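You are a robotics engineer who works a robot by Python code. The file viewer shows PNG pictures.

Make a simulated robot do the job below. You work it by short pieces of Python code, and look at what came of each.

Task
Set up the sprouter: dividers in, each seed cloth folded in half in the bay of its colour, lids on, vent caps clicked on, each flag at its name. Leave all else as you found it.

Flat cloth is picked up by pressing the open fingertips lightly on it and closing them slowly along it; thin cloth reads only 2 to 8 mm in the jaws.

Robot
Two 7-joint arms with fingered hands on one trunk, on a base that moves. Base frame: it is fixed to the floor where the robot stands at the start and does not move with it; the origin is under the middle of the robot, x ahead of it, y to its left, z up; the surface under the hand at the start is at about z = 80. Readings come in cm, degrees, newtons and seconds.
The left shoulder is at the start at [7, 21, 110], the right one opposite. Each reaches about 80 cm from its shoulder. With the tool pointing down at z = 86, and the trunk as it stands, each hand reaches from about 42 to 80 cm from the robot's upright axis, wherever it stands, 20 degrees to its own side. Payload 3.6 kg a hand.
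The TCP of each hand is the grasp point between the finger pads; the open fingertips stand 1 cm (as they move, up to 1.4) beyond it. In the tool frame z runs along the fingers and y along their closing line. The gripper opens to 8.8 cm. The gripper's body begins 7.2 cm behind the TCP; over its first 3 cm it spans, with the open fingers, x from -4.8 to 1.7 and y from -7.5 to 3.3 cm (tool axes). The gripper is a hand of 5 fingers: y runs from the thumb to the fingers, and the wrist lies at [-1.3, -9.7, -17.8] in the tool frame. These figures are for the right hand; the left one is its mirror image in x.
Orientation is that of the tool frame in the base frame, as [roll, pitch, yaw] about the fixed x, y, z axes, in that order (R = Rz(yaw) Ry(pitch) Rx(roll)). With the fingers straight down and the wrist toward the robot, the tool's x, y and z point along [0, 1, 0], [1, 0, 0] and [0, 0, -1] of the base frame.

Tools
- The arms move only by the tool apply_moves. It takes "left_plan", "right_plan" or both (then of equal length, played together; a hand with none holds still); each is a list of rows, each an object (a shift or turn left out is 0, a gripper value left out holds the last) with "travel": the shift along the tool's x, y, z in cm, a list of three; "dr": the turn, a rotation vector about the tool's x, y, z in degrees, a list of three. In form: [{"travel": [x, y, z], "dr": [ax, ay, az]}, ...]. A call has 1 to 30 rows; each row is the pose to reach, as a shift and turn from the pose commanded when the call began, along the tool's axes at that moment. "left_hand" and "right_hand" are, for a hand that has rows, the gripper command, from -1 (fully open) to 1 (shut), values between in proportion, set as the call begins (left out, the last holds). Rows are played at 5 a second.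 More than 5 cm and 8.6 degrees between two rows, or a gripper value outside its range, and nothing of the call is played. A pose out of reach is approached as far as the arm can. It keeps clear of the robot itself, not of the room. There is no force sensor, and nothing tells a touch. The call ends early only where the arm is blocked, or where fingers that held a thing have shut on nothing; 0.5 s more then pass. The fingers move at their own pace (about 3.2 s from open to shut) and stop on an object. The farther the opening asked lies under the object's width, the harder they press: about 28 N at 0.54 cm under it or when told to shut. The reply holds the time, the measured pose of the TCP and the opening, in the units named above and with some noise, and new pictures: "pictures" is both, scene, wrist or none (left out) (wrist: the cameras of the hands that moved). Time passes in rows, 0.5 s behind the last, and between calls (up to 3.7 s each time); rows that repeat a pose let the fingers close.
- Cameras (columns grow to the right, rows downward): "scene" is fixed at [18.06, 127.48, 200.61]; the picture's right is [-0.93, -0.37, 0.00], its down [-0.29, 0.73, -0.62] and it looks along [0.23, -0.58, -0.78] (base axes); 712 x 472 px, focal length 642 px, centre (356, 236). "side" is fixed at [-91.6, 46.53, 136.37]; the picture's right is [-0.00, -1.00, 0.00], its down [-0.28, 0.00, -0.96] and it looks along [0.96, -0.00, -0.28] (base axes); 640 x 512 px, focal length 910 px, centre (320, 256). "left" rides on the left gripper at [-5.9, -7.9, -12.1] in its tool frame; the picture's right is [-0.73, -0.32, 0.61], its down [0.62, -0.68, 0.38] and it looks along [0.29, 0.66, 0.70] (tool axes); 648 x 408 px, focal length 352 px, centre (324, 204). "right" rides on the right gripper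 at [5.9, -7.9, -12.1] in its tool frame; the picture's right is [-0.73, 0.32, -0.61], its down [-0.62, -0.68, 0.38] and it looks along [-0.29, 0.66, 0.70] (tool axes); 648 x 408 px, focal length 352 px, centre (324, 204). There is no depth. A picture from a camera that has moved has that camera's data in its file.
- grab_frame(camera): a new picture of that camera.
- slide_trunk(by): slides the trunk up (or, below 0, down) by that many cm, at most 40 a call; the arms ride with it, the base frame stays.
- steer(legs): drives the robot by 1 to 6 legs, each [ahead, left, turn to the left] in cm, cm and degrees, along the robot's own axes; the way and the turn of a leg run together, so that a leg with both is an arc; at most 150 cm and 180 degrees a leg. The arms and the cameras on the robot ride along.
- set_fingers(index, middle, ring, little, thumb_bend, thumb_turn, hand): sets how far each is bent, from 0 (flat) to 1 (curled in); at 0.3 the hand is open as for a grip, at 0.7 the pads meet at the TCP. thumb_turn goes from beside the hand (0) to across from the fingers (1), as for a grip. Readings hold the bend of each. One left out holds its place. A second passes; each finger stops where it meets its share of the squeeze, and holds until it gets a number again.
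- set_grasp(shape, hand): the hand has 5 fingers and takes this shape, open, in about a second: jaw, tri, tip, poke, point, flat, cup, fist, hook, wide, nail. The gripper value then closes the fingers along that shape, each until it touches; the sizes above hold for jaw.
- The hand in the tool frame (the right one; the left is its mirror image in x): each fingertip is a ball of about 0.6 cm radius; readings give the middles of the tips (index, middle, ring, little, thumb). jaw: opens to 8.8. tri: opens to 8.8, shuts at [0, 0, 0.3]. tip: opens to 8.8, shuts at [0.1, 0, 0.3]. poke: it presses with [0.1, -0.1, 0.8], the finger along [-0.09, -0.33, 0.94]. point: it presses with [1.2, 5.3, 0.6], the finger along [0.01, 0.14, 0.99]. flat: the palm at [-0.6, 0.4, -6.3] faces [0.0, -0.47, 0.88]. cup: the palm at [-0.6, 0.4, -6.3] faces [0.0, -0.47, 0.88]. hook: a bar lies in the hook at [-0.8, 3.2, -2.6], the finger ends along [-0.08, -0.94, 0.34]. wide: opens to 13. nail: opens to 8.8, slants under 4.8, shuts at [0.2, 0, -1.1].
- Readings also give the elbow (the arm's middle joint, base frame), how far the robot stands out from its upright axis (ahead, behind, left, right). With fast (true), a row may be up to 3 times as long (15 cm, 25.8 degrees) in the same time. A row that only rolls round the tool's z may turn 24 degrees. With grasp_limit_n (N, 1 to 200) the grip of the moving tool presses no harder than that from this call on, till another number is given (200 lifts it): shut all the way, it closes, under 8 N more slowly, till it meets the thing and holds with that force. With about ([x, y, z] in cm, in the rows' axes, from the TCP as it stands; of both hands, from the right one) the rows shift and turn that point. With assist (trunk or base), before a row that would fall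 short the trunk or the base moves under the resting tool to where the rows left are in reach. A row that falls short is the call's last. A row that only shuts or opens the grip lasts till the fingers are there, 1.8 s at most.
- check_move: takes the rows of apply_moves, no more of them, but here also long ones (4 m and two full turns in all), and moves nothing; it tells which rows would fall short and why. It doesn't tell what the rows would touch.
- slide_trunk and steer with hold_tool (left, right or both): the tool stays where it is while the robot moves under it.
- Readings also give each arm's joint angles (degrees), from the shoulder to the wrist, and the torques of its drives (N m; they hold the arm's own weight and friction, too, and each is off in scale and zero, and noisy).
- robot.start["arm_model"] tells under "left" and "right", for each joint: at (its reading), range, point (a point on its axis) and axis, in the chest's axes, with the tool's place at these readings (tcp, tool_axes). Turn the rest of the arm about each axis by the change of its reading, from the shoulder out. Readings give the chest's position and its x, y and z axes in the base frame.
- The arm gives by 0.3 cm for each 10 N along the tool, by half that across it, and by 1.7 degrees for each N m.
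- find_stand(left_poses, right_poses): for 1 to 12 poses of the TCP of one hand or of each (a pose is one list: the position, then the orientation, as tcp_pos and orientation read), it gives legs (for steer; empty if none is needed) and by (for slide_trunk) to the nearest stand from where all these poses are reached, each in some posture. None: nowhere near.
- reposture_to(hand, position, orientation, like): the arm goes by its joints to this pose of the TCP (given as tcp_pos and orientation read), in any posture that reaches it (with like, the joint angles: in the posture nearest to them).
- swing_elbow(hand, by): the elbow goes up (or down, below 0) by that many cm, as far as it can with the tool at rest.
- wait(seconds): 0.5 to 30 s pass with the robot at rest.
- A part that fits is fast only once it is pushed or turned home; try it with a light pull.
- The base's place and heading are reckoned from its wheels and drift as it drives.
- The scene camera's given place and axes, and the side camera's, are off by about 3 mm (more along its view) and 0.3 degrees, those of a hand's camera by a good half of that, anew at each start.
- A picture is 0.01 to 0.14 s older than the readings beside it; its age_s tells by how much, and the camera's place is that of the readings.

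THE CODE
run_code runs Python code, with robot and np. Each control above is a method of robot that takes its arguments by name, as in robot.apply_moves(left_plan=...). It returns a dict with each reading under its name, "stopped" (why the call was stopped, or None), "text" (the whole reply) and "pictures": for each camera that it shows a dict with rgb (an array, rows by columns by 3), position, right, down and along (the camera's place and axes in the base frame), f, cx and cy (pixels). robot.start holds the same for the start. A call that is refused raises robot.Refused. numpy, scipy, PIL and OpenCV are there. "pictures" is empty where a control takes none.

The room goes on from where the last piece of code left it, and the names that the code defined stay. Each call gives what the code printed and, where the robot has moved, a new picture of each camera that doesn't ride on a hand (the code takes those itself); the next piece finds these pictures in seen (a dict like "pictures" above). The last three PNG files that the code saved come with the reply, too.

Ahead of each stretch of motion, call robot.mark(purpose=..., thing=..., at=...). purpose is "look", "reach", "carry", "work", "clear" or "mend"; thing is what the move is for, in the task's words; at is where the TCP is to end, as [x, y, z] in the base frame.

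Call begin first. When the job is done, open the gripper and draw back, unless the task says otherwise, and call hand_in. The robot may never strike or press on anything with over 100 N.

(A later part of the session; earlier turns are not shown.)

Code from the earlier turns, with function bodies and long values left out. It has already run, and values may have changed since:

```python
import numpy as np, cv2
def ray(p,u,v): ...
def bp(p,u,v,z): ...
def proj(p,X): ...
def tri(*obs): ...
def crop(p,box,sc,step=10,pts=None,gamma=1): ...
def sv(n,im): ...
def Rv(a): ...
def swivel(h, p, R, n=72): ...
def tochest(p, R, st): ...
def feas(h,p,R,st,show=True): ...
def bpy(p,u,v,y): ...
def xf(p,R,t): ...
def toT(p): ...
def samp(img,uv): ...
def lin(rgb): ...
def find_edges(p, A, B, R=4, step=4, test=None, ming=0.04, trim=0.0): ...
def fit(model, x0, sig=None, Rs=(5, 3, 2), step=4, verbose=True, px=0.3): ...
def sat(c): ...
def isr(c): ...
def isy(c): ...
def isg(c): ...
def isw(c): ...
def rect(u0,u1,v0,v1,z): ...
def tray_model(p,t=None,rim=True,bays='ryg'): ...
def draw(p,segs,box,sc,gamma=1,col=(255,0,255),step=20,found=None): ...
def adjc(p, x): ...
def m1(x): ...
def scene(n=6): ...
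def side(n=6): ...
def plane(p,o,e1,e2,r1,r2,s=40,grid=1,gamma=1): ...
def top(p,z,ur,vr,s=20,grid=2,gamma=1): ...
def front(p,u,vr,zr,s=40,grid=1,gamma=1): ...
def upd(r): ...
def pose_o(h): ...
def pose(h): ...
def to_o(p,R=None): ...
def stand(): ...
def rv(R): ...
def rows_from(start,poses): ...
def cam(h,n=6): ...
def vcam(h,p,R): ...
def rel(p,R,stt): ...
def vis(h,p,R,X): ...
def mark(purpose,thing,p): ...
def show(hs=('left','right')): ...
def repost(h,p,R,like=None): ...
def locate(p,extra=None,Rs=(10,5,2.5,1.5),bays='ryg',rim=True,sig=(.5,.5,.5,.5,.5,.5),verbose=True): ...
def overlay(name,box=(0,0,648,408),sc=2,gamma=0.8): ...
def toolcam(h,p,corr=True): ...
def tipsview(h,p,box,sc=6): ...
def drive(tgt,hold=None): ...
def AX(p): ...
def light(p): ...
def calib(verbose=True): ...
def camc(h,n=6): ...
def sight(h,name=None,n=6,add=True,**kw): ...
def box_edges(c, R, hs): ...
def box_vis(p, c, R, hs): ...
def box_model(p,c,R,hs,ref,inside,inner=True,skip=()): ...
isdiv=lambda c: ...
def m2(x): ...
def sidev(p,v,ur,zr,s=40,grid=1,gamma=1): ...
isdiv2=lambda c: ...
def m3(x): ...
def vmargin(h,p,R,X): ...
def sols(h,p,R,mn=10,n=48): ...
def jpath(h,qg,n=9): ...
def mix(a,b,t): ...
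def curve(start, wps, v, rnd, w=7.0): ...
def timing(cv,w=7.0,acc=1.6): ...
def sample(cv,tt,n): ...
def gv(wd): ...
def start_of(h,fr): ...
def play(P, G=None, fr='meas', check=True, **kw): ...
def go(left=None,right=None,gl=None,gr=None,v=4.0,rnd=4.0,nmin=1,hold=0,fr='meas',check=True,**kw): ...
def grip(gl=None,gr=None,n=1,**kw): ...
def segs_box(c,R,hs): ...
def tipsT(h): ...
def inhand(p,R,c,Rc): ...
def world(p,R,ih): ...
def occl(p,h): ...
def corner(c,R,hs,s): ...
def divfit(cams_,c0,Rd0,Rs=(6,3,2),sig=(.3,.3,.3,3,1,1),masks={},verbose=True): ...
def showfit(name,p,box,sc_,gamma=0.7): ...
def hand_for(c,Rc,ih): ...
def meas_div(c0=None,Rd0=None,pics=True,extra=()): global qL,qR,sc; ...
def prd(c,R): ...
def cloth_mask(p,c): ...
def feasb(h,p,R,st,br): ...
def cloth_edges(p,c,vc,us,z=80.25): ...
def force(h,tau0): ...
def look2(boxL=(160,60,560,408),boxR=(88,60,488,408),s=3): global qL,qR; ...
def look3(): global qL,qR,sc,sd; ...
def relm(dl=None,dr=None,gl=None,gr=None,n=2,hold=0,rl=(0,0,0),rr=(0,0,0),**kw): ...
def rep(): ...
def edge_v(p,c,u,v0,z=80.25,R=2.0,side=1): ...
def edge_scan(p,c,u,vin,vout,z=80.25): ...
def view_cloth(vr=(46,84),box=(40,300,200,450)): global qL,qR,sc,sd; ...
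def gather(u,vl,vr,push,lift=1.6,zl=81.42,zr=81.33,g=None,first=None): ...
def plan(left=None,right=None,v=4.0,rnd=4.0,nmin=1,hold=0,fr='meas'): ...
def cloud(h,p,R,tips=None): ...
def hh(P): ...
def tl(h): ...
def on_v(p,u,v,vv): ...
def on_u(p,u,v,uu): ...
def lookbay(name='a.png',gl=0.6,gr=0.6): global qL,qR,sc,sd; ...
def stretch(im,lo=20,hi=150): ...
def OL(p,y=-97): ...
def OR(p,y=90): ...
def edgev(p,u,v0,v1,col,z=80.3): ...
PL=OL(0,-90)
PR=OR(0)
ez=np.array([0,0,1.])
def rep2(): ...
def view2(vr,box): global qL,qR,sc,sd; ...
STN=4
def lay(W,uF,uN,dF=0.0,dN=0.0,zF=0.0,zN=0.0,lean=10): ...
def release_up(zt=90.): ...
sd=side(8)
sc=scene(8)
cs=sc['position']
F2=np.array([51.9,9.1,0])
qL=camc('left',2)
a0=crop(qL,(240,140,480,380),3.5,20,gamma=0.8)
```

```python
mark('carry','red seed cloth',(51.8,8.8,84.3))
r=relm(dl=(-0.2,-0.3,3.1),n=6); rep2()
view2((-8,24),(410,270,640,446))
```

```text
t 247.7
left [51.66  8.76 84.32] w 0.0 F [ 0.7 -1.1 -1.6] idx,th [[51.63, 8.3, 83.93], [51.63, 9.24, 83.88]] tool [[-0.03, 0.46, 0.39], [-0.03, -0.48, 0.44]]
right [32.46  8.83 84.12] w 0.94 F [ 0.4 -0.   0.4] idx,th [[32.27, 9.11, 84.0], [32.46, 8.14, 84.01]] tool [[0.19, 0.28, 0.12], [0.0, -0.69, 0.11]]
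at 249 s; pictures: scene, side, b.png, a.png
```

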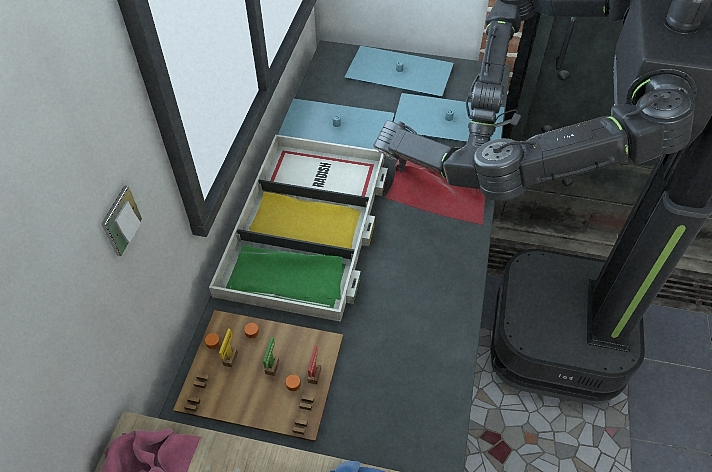

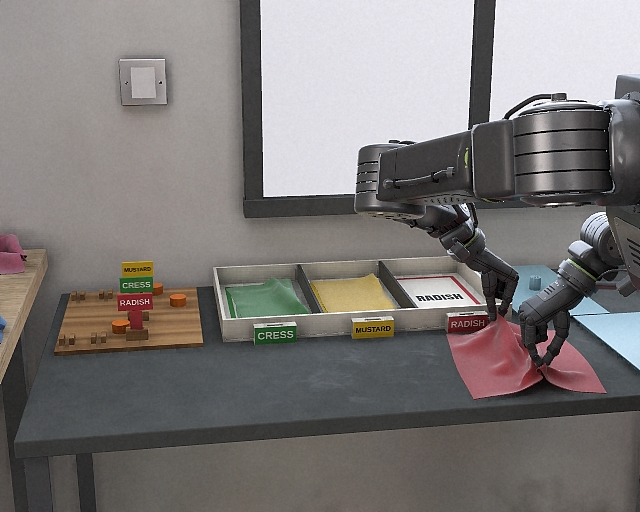

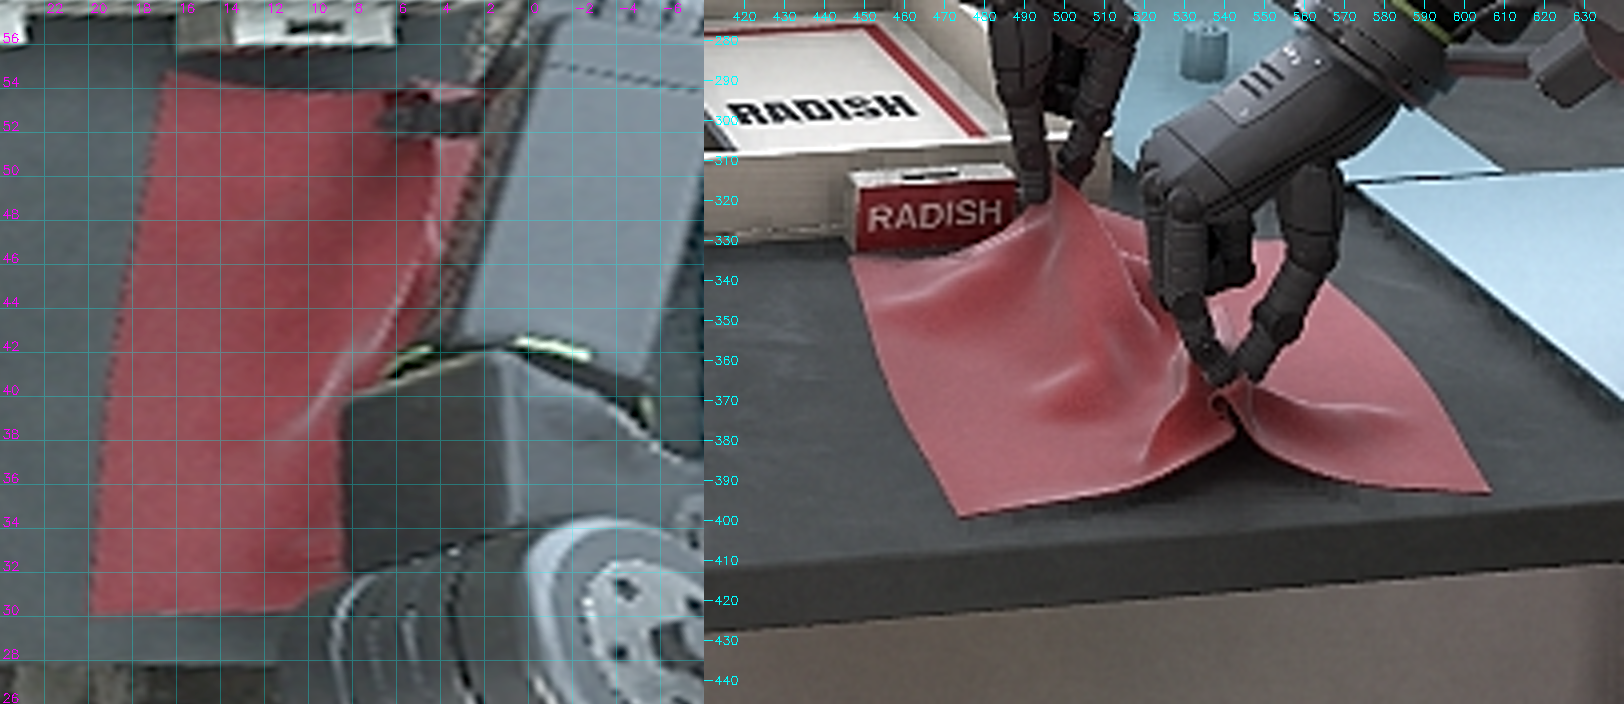

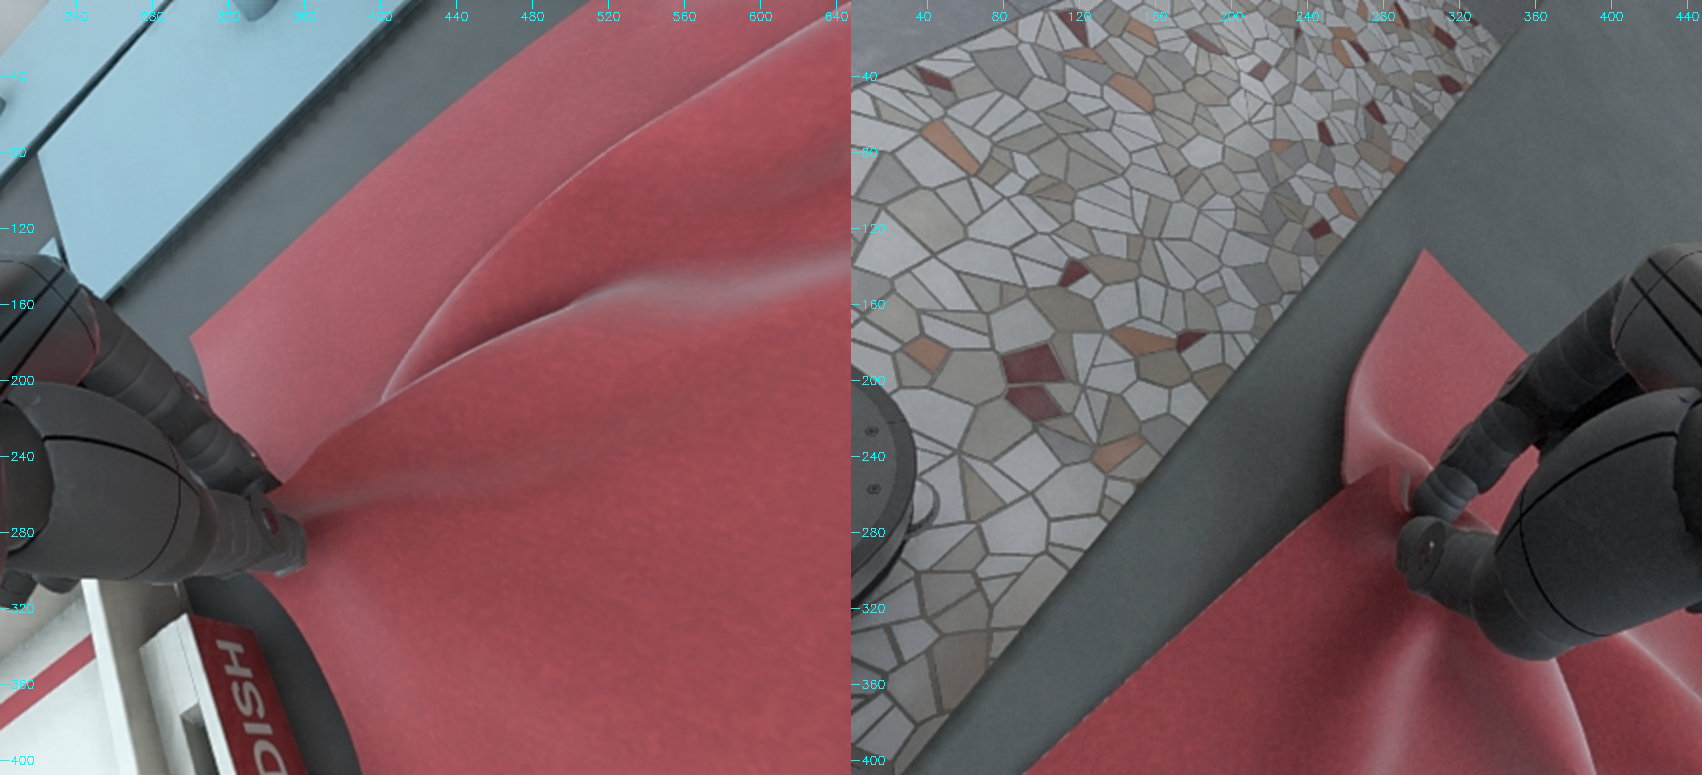

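```python
mark('carry','red seed cloth',(82,17,100.5))
go(left=[(np.array([51.7,8.8,94.]),PL),(np.array([53.2,9.0,100.5]),PL)],right=[(np.array([32.45,8.8,94.]),PR),(np.array([33.9,9.0,100.5]),PR)],v=2.0,rnd=2); rep2()
qL=camc('left',2); qR=camc('right',2); sc=scene(3); sd=side(4)
sv('a.png',np.hstack([crop(qL,(200,0,648,408),1.9,40,gamma=0.8),crop(qR,(0,0,448,408),1.9,40,gamma=0.8)]))
sv('b.png',np.hstack([crop(sd,(470,200,580,380),5,10,gamma=0.8),crop(sc,(350,70,530,250),5,20,gamma=0.8)]))
```

```text
t 251.5
left [ 53.2    8.93 100.55] w 0.0 F [-0.7 -0.1 -1.3] idx,th [[53.17, 8.47, 100.16], [53.17, 9.41, 100.11]] tool [[-0.03, 0.46, 0.39], [-0.03, -0.48, 0.44]]
right [ 33.88   8.96 100.47] w 0.94 F [-1.7  1.  -0.9] idx,th [[33.69, 9.24, 100.35], [33.88, 8.27, 100.36]] tool [[0.19, 0.28, 0.12], [0.0, -0.69, 0.11]]
at 253 s; pictures: scene, side, a.png, b.png
```

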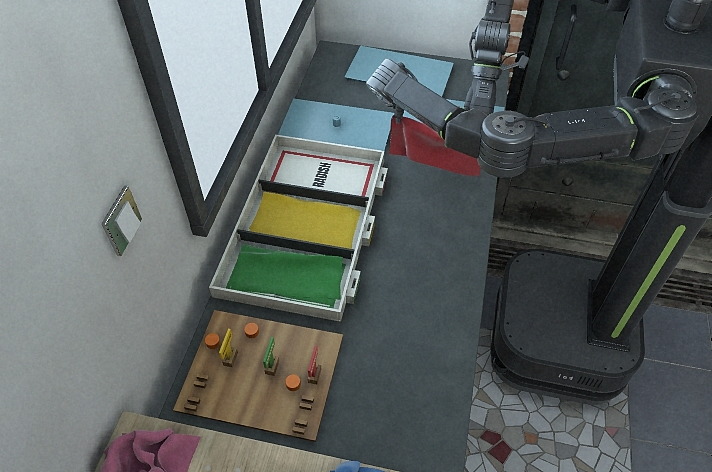

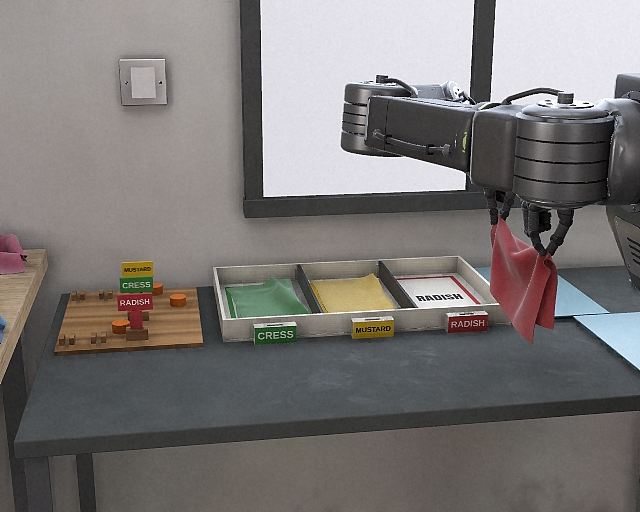

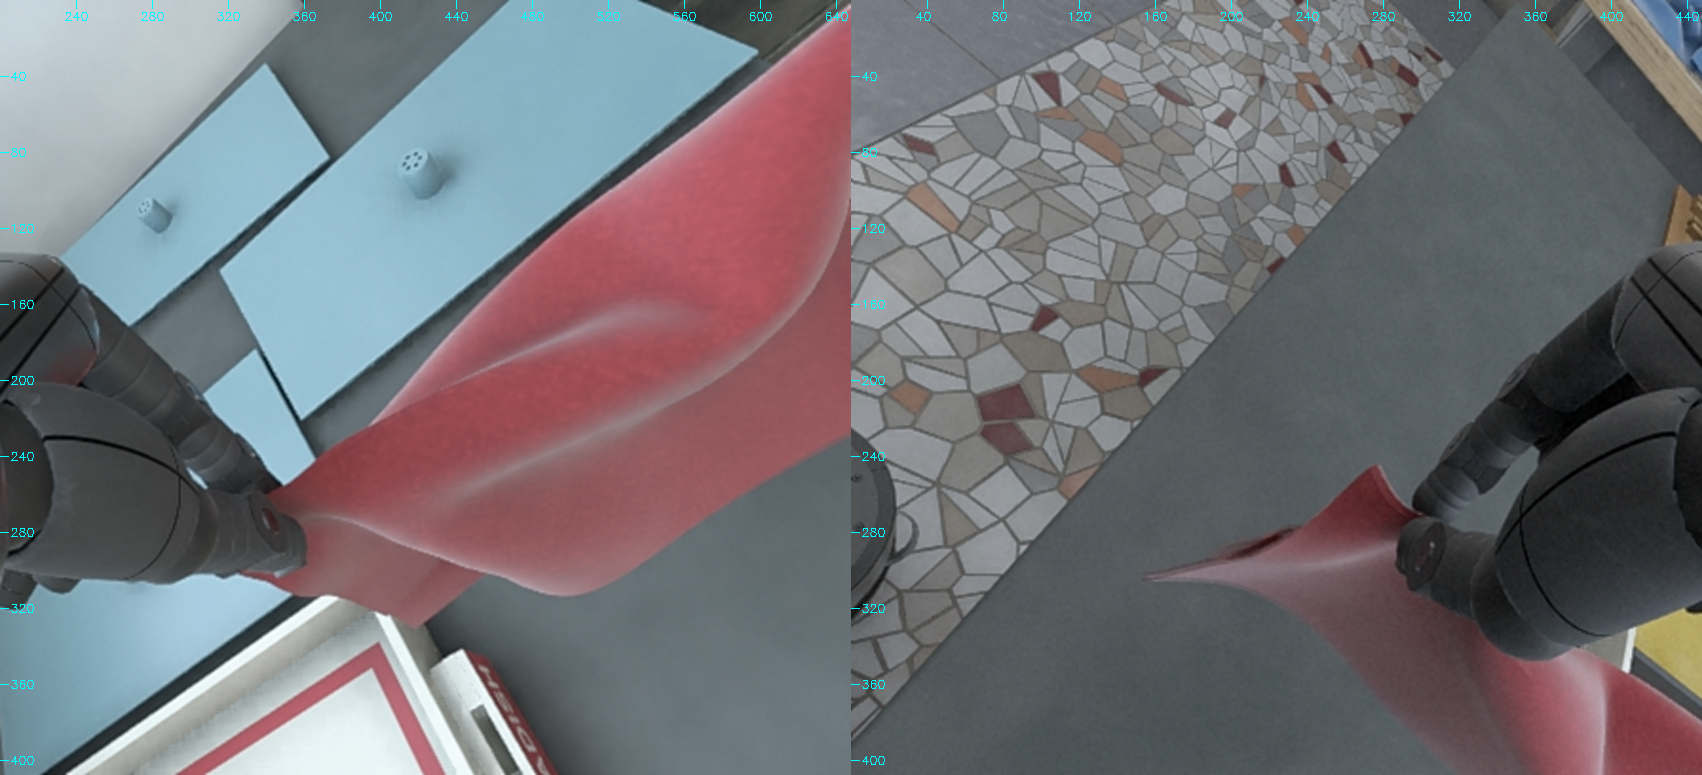

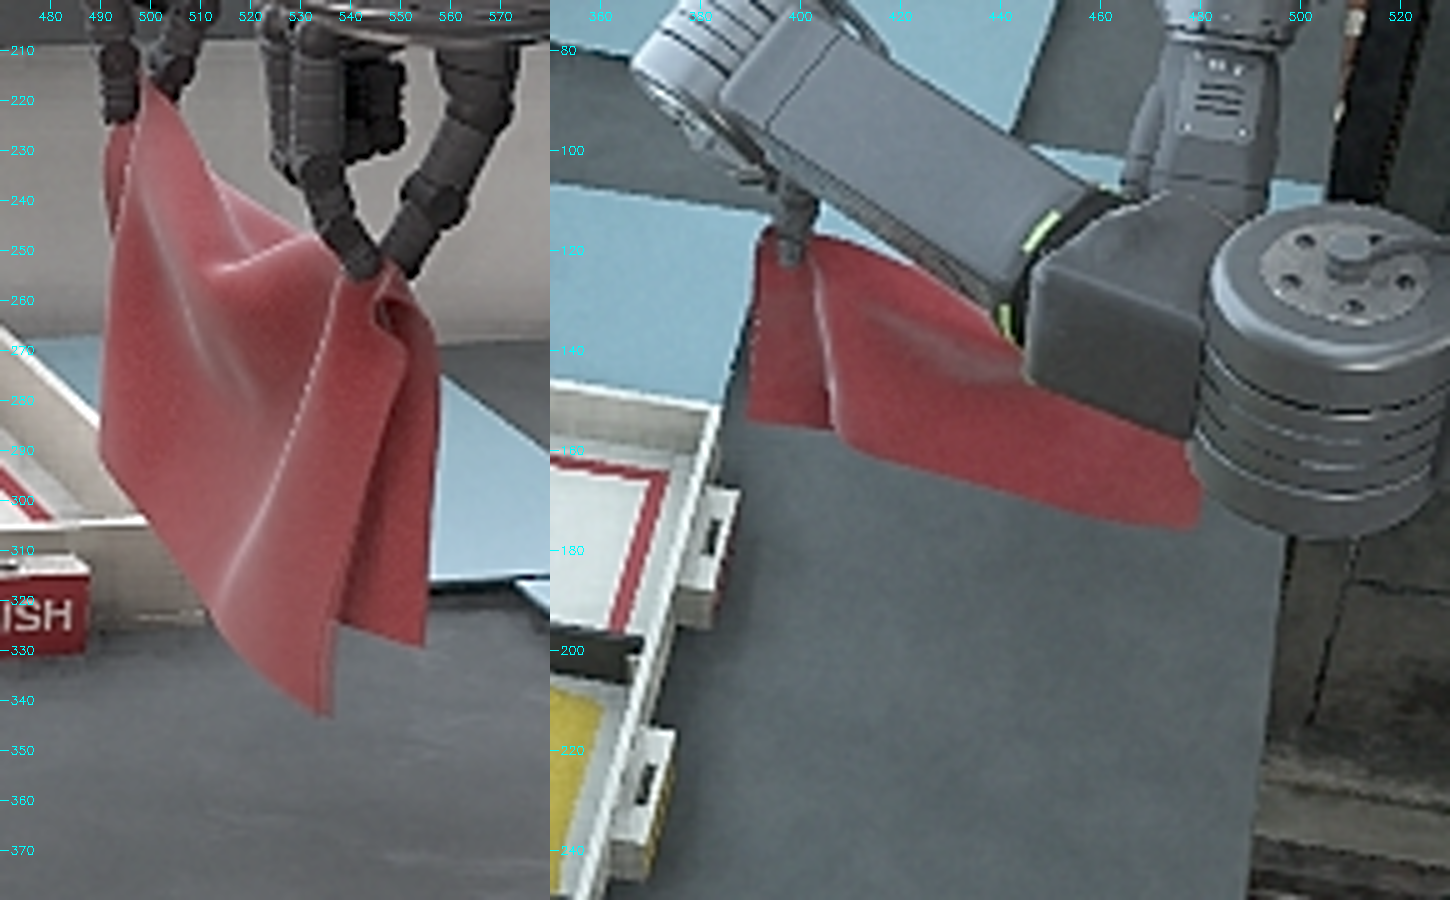

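```python
print('near',tri((sd,535,343),(qR,153,303)),'farL',tri((sc,389.5,153.5),(qL,419,331)))
print('pleatL',tri((sc,410,160),(qL,500,314)))
print('Redge',np.round([bp(qR,*uv,88.2) for uv in [(153,303),(190,308),(215,318),(245,345),(280,380),(315,406)]],1).tolist())
print('Ledge',np.round([bp(sc,*uv,88.8) for uv in [(480,175.5),(465,174),(440,168),(420,163),(409,159),(405,156),(389.5,153.5)]],1).tolist())
print(np.round([on_u(sd,555,329,u) for u in (36,40,44)],1))
sv('a.png',stretch(crop(qL,(320,250,540,350),7,10),30,170))
```

```text
near (array([31.40431421,  9.52325484, 87.0896216 ]), [1.231251937531493, 1.2312519375314808]) farL (array([55.27002657,  8.54199432, 87.899582  ]), [0.1967688061543597, 0.1967688061543488])
pleatL (array([49.8631836 , 10.67893555, 88.97813122]), [0.1202305046170181, 0.12023050461700392])
Redge [[30.6, 8.1, 88.2], [32.8, 9.0, 88.2], [34.6, 9.4, 88.2], [37.4, 8.9, 88.2], [41.0, 8.2, 88.2], [44.5, 8.0, 88.2]]
Ledge [[32.7, 12.1, 88.8], [36.3, 12.3, 88.8], [42.4, 11.6, 88.8], [47.4, 11.0, 88.8], [50.3, 10.2, 88.8], [51.4, 9.4, 88.8], [55.3, 9.3, 88.8]]
[[36.   5.8 87.8]
 [40.   3.9 86.1]
 [44.   2.1 84.5]]
at 253 s; pictures: a.png
```

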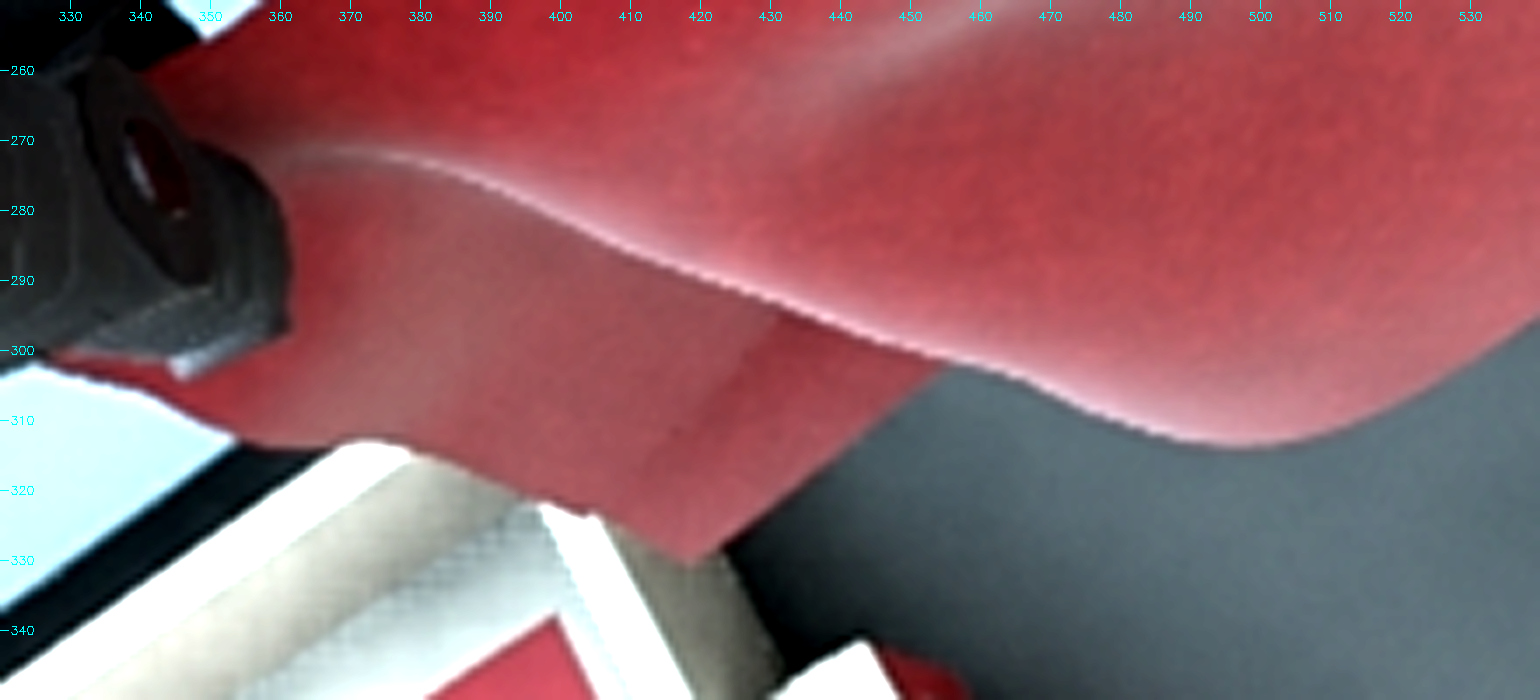

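```python
qR=camc('right',5); sd=side(8); sc=scene(8); qL=camc('left',5)
print('A',tri((sd,555,329),(qR,153,303)),'B',tri((sd,535,343),(sc,480,175.5)))
X=tri((sd,535,343),(sc,480,175.5))[0]; print(proj(qR,X))
for vv in (8.7,9.0,9.3): print(np.round(on_v(qL,404,324,vv),1))
sv('a.png',np.hstack([stretch(crop(qR,(140,230,330,350),5,10),30,170),crop(sd,(500,240,580,360),5,10,gamma=0.8)]))
sv('b.png',stretch(crop(sc,(380,105,490,185),12,10),20,170))
```

```text
A (array([30.64662492,  7.9426777 , 89.80348611]), [0.33517920205079593, 0.33517920205080054]) B (array([32.63522727, 10.30904664, 87.12386064]), [0.06602641880739926, 0.06602641880741104])
[193.61341954 293.86251652]
[54.8  8.7 90.8]
[54.5  9.  91.6]
[54.3  9.3 92.4]
at 259 s; pictures: a.png, b.png
```

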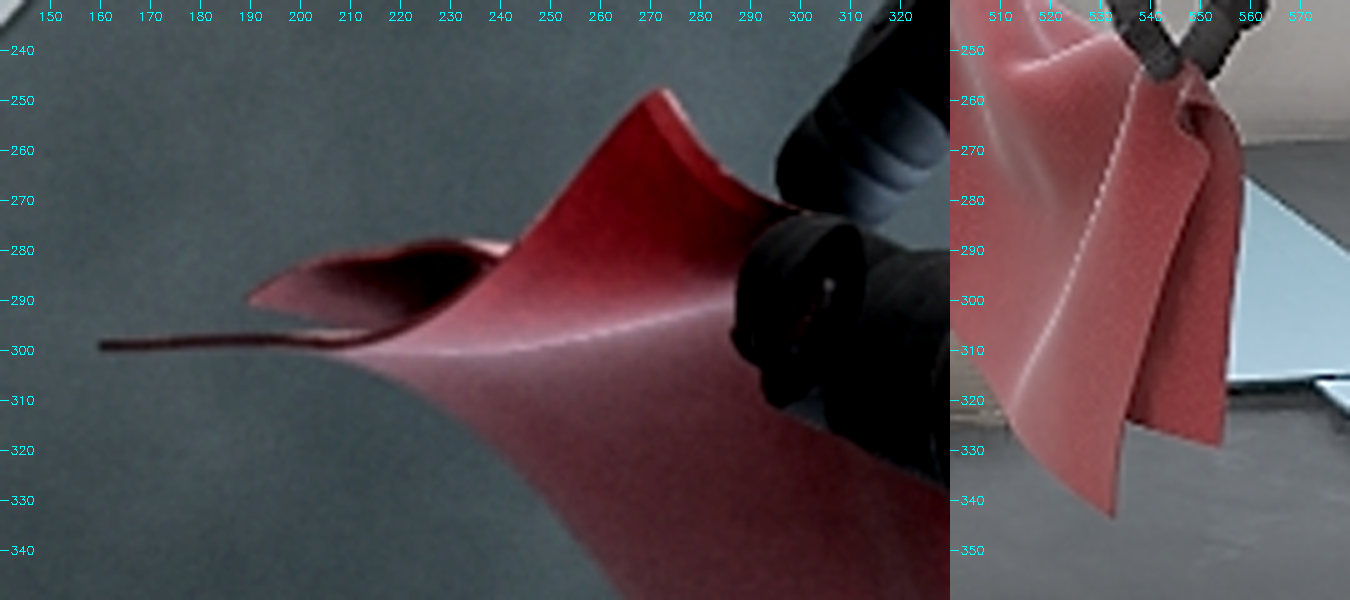

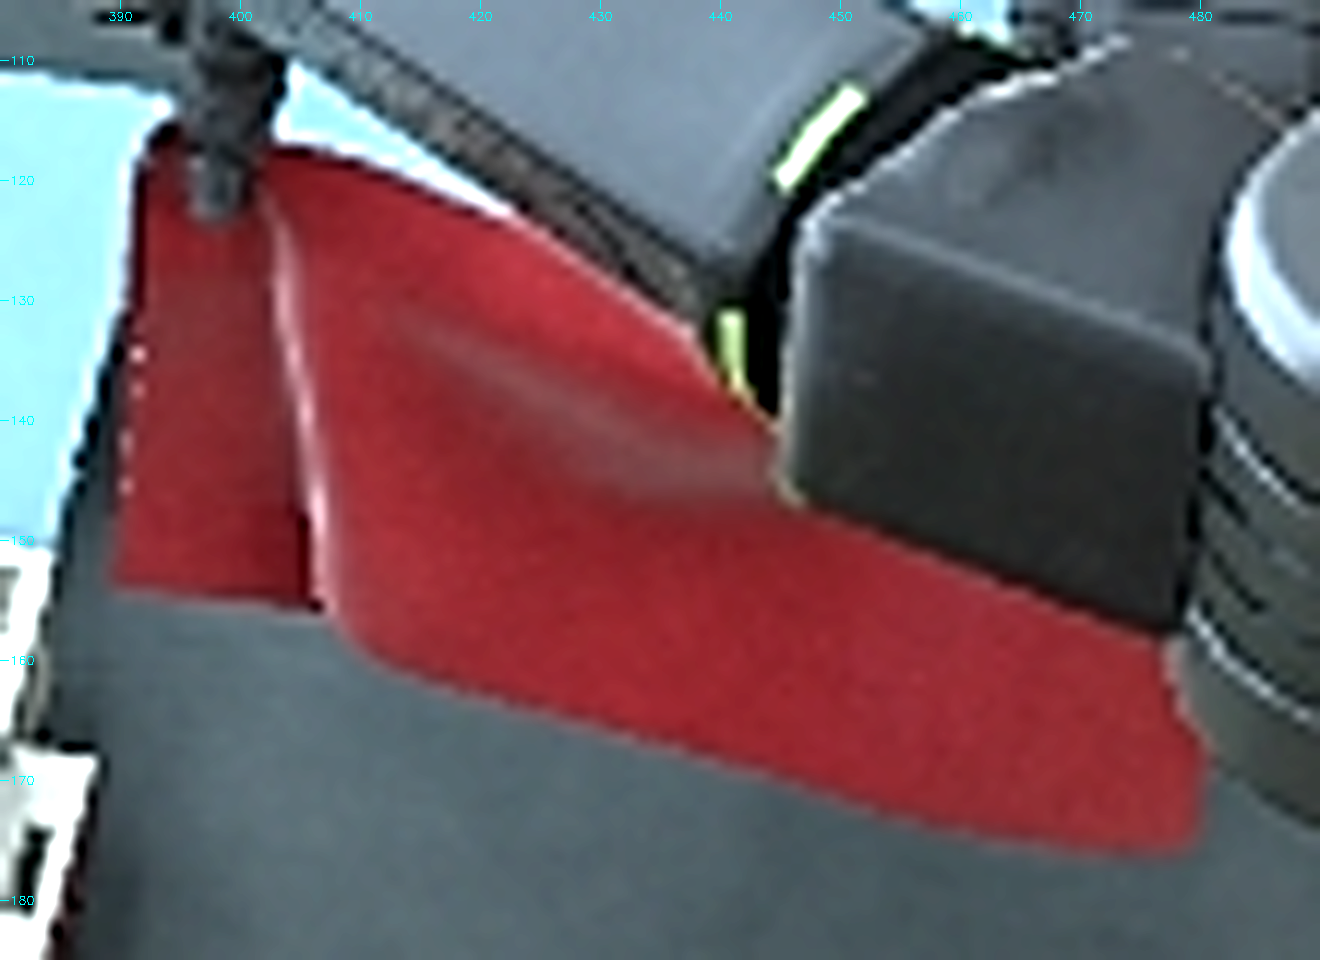

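```python
drive((21.6,9.5,-0.7)); STN+=1
qL=sight('left','a.png',add=False,Rs=(12,6,3,1.5),sig=(1,)*6,bays='r')
print(camc('left',1)['position'],qL['position']); show(); rep2()
qR=sight('right','c.png',add=False,Rs=(12,6,3,1.5),sig=(1,)*6,bays='r'); print(camc('right',1)['position'],qR['position'])
sd=side(3); sc=scene(3)
sv('b.png',np.hstack([crop(sd,(370,170,520,350),5,10,gamma=0.8),crop(sc,(230,60,410,240),5,20,gamma=0.8)]))
```

```text
leg [27.6  8.6  0. ] None
n 283 med px 0.05 x [ 0.181  0.288 -0.104  0.468 -0.226 -0.014] sd [0.069 0.133 0.019 0.187 0.131 0.074]
[ 74.76748772  24.93875842 112.71136939] [ 74.78693585  25.2598249  112.5578584 ]
t 265.9 stopped None stand [ 21.74   9.46  -0.72 120.56]
left [ 80.65  17.13 100.57] y [-0.    -1.     0.002] z [ 0.001 -0.002 -1.   ] w 0.0 q [90.8, 29.9, -95.4, 68.1, -56.1, 63.9, 120.0] elb [ 57.  43. 121.]
right [ 61.34  17.09 100.52] y [0. 1. 0.] z [ 0.001  0.    -1.   ] w 0.79 q [93.1, 22.8, -97.3, 110.4, 92.9, -46.3, -4.3] elb [ 58. -21. 122.]
t 265.9
left [ 80.65  17.13 100.57] w 0.0 F [-0.7  0.  -0.6] idx,th [[80.62, 16.67, 100.18], [80.62, 17.61, 100.13]] tool [[-0.03, 0.46, 0.39], [-0.03, -0.48, 0.44]]
right [ 61.34  17.09 100.52] w 0.79 F [-2.2  0.7 -0.3] idx,th [[61.06, 17.34, 100.32], [61.34, 16.4, 100.41]] tool [[0.28, 0.25, 0.2], [0.0, -0.69, 0.11]]
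n 290 med px 0.11 x [ 0.1    0.054 -0.025 -0.153  0.088  0.04 ] sd [0.086 0.036 0.028 0.044 0.108 0.04 ]
[ 55.53632289   9.42767373 112.24923606] [ 55.63387544   9.40136462 112.30727927]
at 270 s; pictures: scene, side, a.png, c.png, b.png
```

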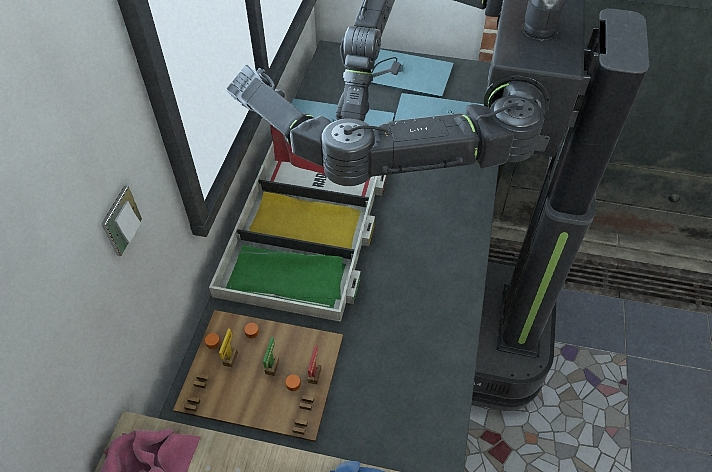

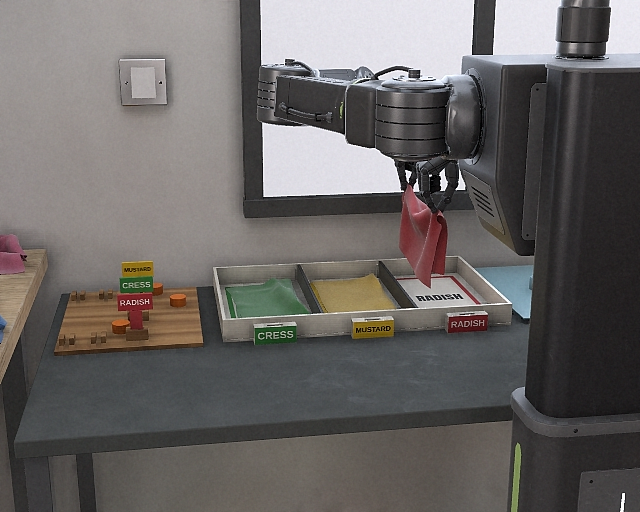

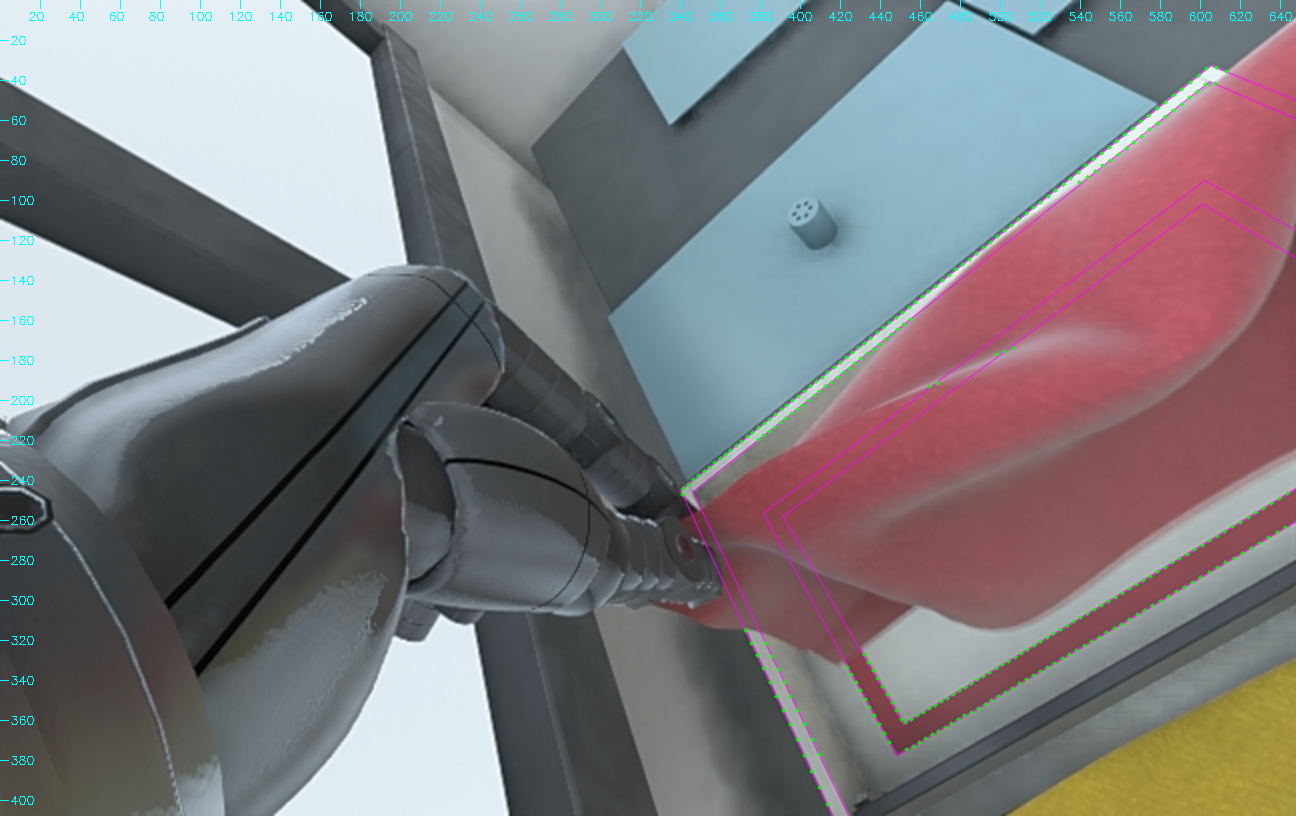

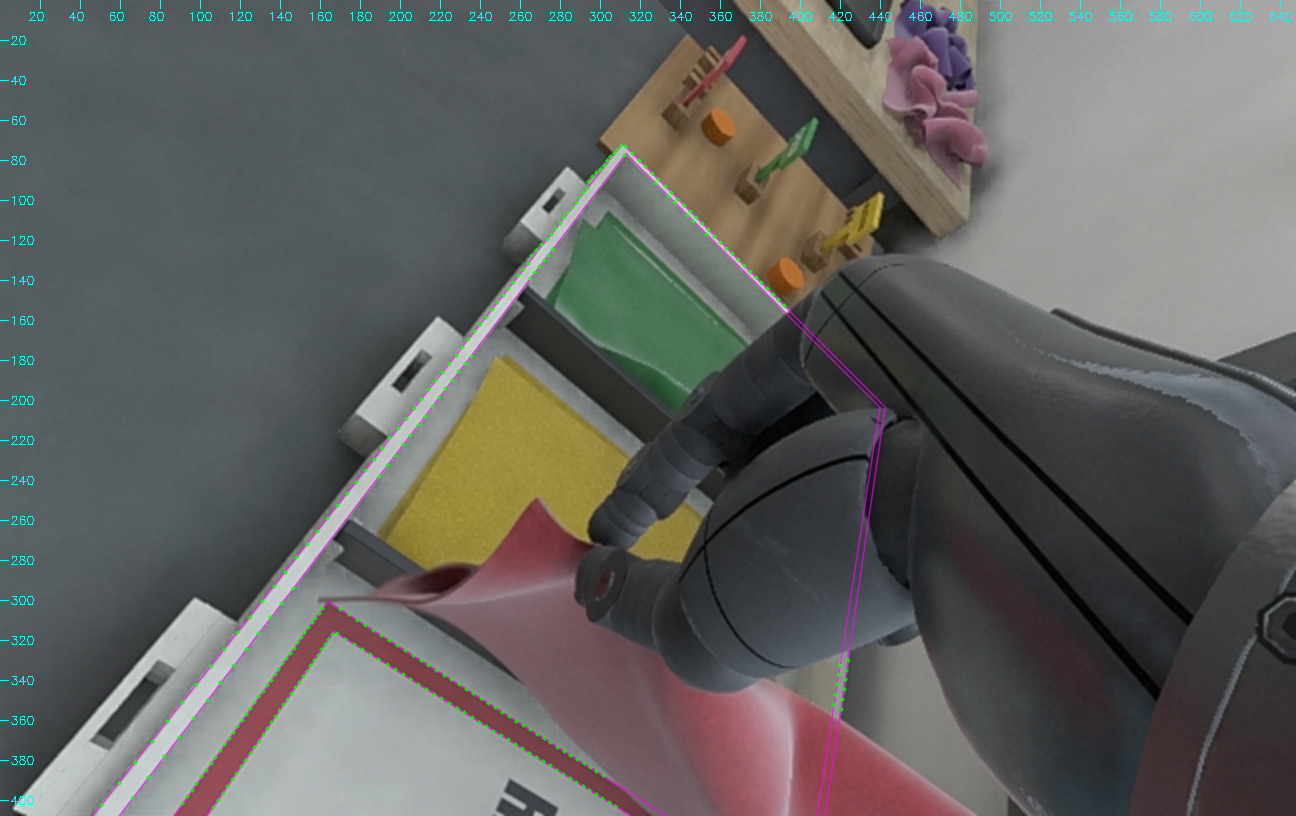

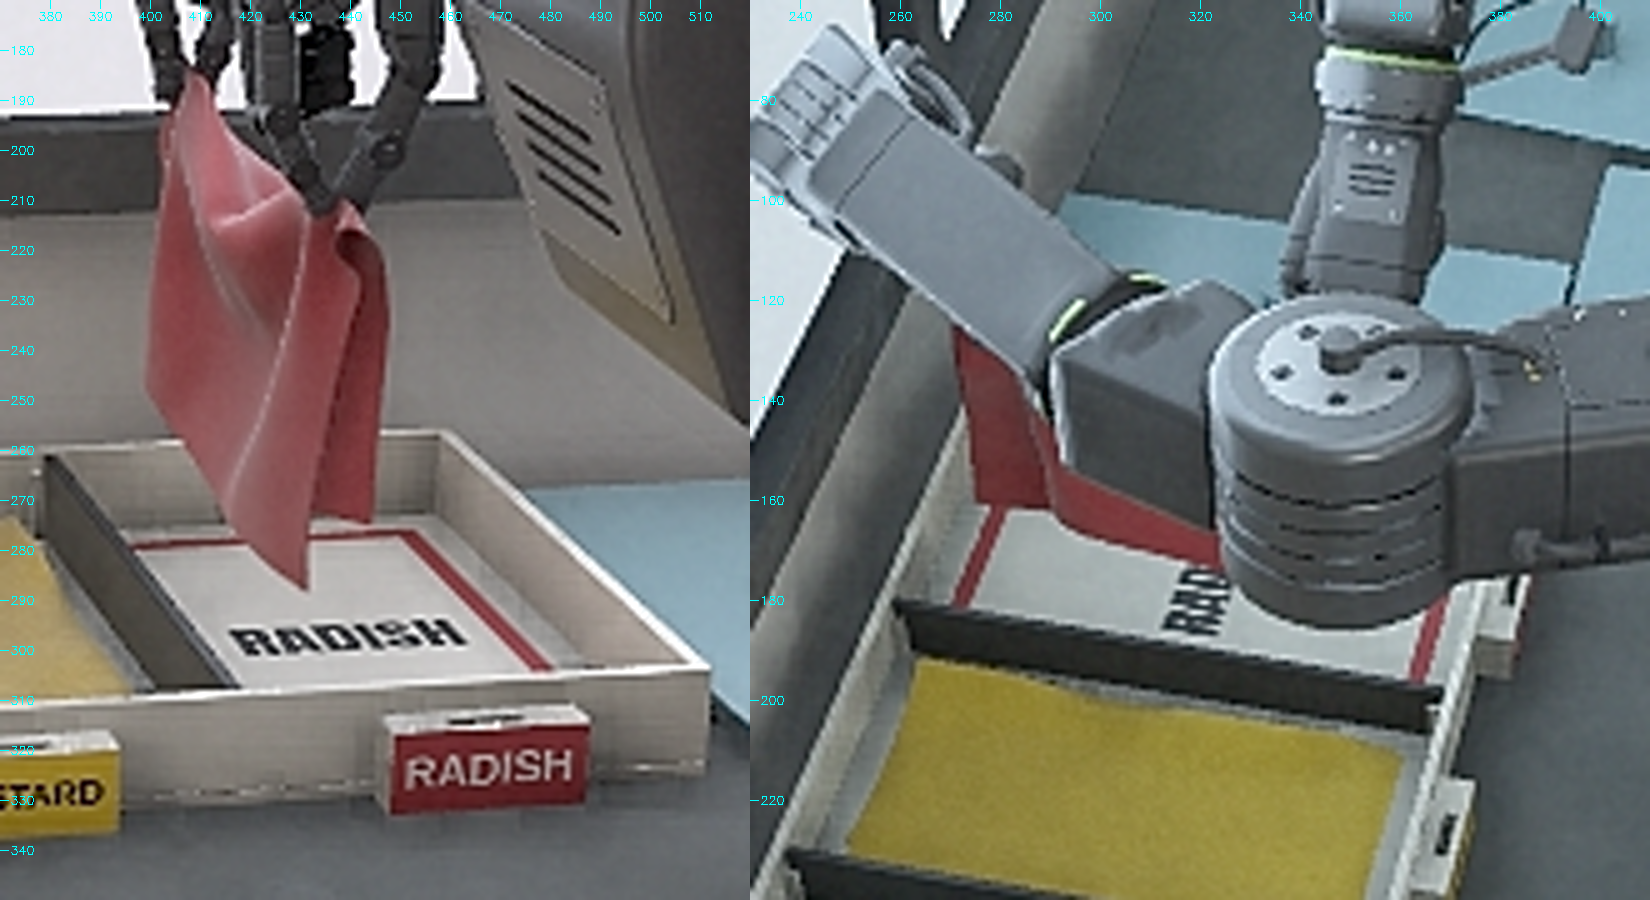

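```python
STN-=1
uF,uN=82.1,62.6
def mk(u,pts,O): return [(np.array([u,v,z]),O(p),s) for v,z,p,s in pts]
OLn=lambda p:OL(p,-90)
segF=[[(18.0,97,0,1.4),(18.2,93.6,0,1.1)],[(16.7,91.8,0,0.8)],[(18.2,90.95,0,0.6)],[(18.1,90.4,0,0.4),(17.2,89.6,0,0.7)],[(14.3,87.5,3,1.3),(11.4,85.2,7,1.3),(8.6,83.0,10,1.0)]]
segN=[[(18.0,97.5,0,1.4),(18.0,94.3,0,1.1)],[(17.0,92.8,0,0.8)],[(18.7,91.75,0,0.6)],[(18.6,91.2,0,0.4),(17.7,90.4,0,0.7)],[(14.5,88.2,2,1.3),(11.0,85.6,5,1.3),(7.4,83.0,8,1.0)]]
P={'left':[],'right':[]}; cur={h:pose(h) for h in P}
for a,b,n in zip(segF,segN,(6,3,3,3,10)):
    for h,w in (('left',mk(uF,a,OLn)),('right',mk(uN,b,OR))):
        cv_=curve(cur[h],w,1.5,0.5); P[h]+=sample(cv_,timing(cv_),n); cur[h]=P[h][-1]
print([np.round(p[0][1:],1).tolist() for p in P['right']])
mark('carry','red seed cloth',(uF,8.6,83.0))
play(P); show(); rep2(); lookbay(gl=0.8,gr=0.8); sv('b.png',np.hstack([crop(sd,(380,220,520,350),6,10,gamma=0.8),crop(sc,(240,100,400,230),6,20,gamma=0.8)]))
```

```text
[[17.4, 99.5], [17.7, 98.4], [18.0, 97.2], [18.0, 96.2], [18.0, 95.2], [18.0, 94.3], [17.7, 93.8], [17.3, 93.3], [17.0, 92.8], [17.6, 92.4], [18.1, 92.1], [18.7, 91.8], [18.6, 91.3], [18.2, 90.9], [17.7, 90.4], [16.6, 89.6], [15.4, 88.8], [14.3, 88.0], [13.1, 87.2], [12.0, 86.3], [10.9, 85.5], [10.0, 84.9], [9.1, 84.2], [8.2, 83.6], [7.4, 83.0]]
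t 276.2 stopped None stand [ 21.74   9.46  -0.72 120.56]
left [82.1   8.61 82.91] y [-0.002 -0.985 -0.172] z [ 0.002  0.172 -0.985] w 0.0 q [74.5, 1.1, -101.2, 32.0, -62.0, 58.1, 110.9] elb [ 58.  28. 112.]
right [62.63  7.41 82.99] y [-0.     0.99   0.138] z [ 0.003  0.138 -0.99 ] w 0.79 q [69.9, 38.4, -104.1, 103.5, 95.5, -28.5, -39.5] elb [ 52. -29. 111.]
t 276.2
left [82.1   8.61 82.91] w 0.0 F [-0.4 -0.5 -0.9] idx,th [[82.07, 8.22, 82.45], [82.07, 9.16, 82.56]] tool [[-0.03, 0.46, 0.39], [-0.03, -0.48, 0.44]]
right [62.63  7.41 82.99] w 0.79 F [ 1.5  1.  -0.2] idx,th [[62.35, 7.69, 82.83], [62.72, 6.6, 82.8]] tool [[0.28, 0.25, 0.2], [-0.09, -0.83, 0.08]]
at 276 s; pictures: scene, side, a.png, b.png
```

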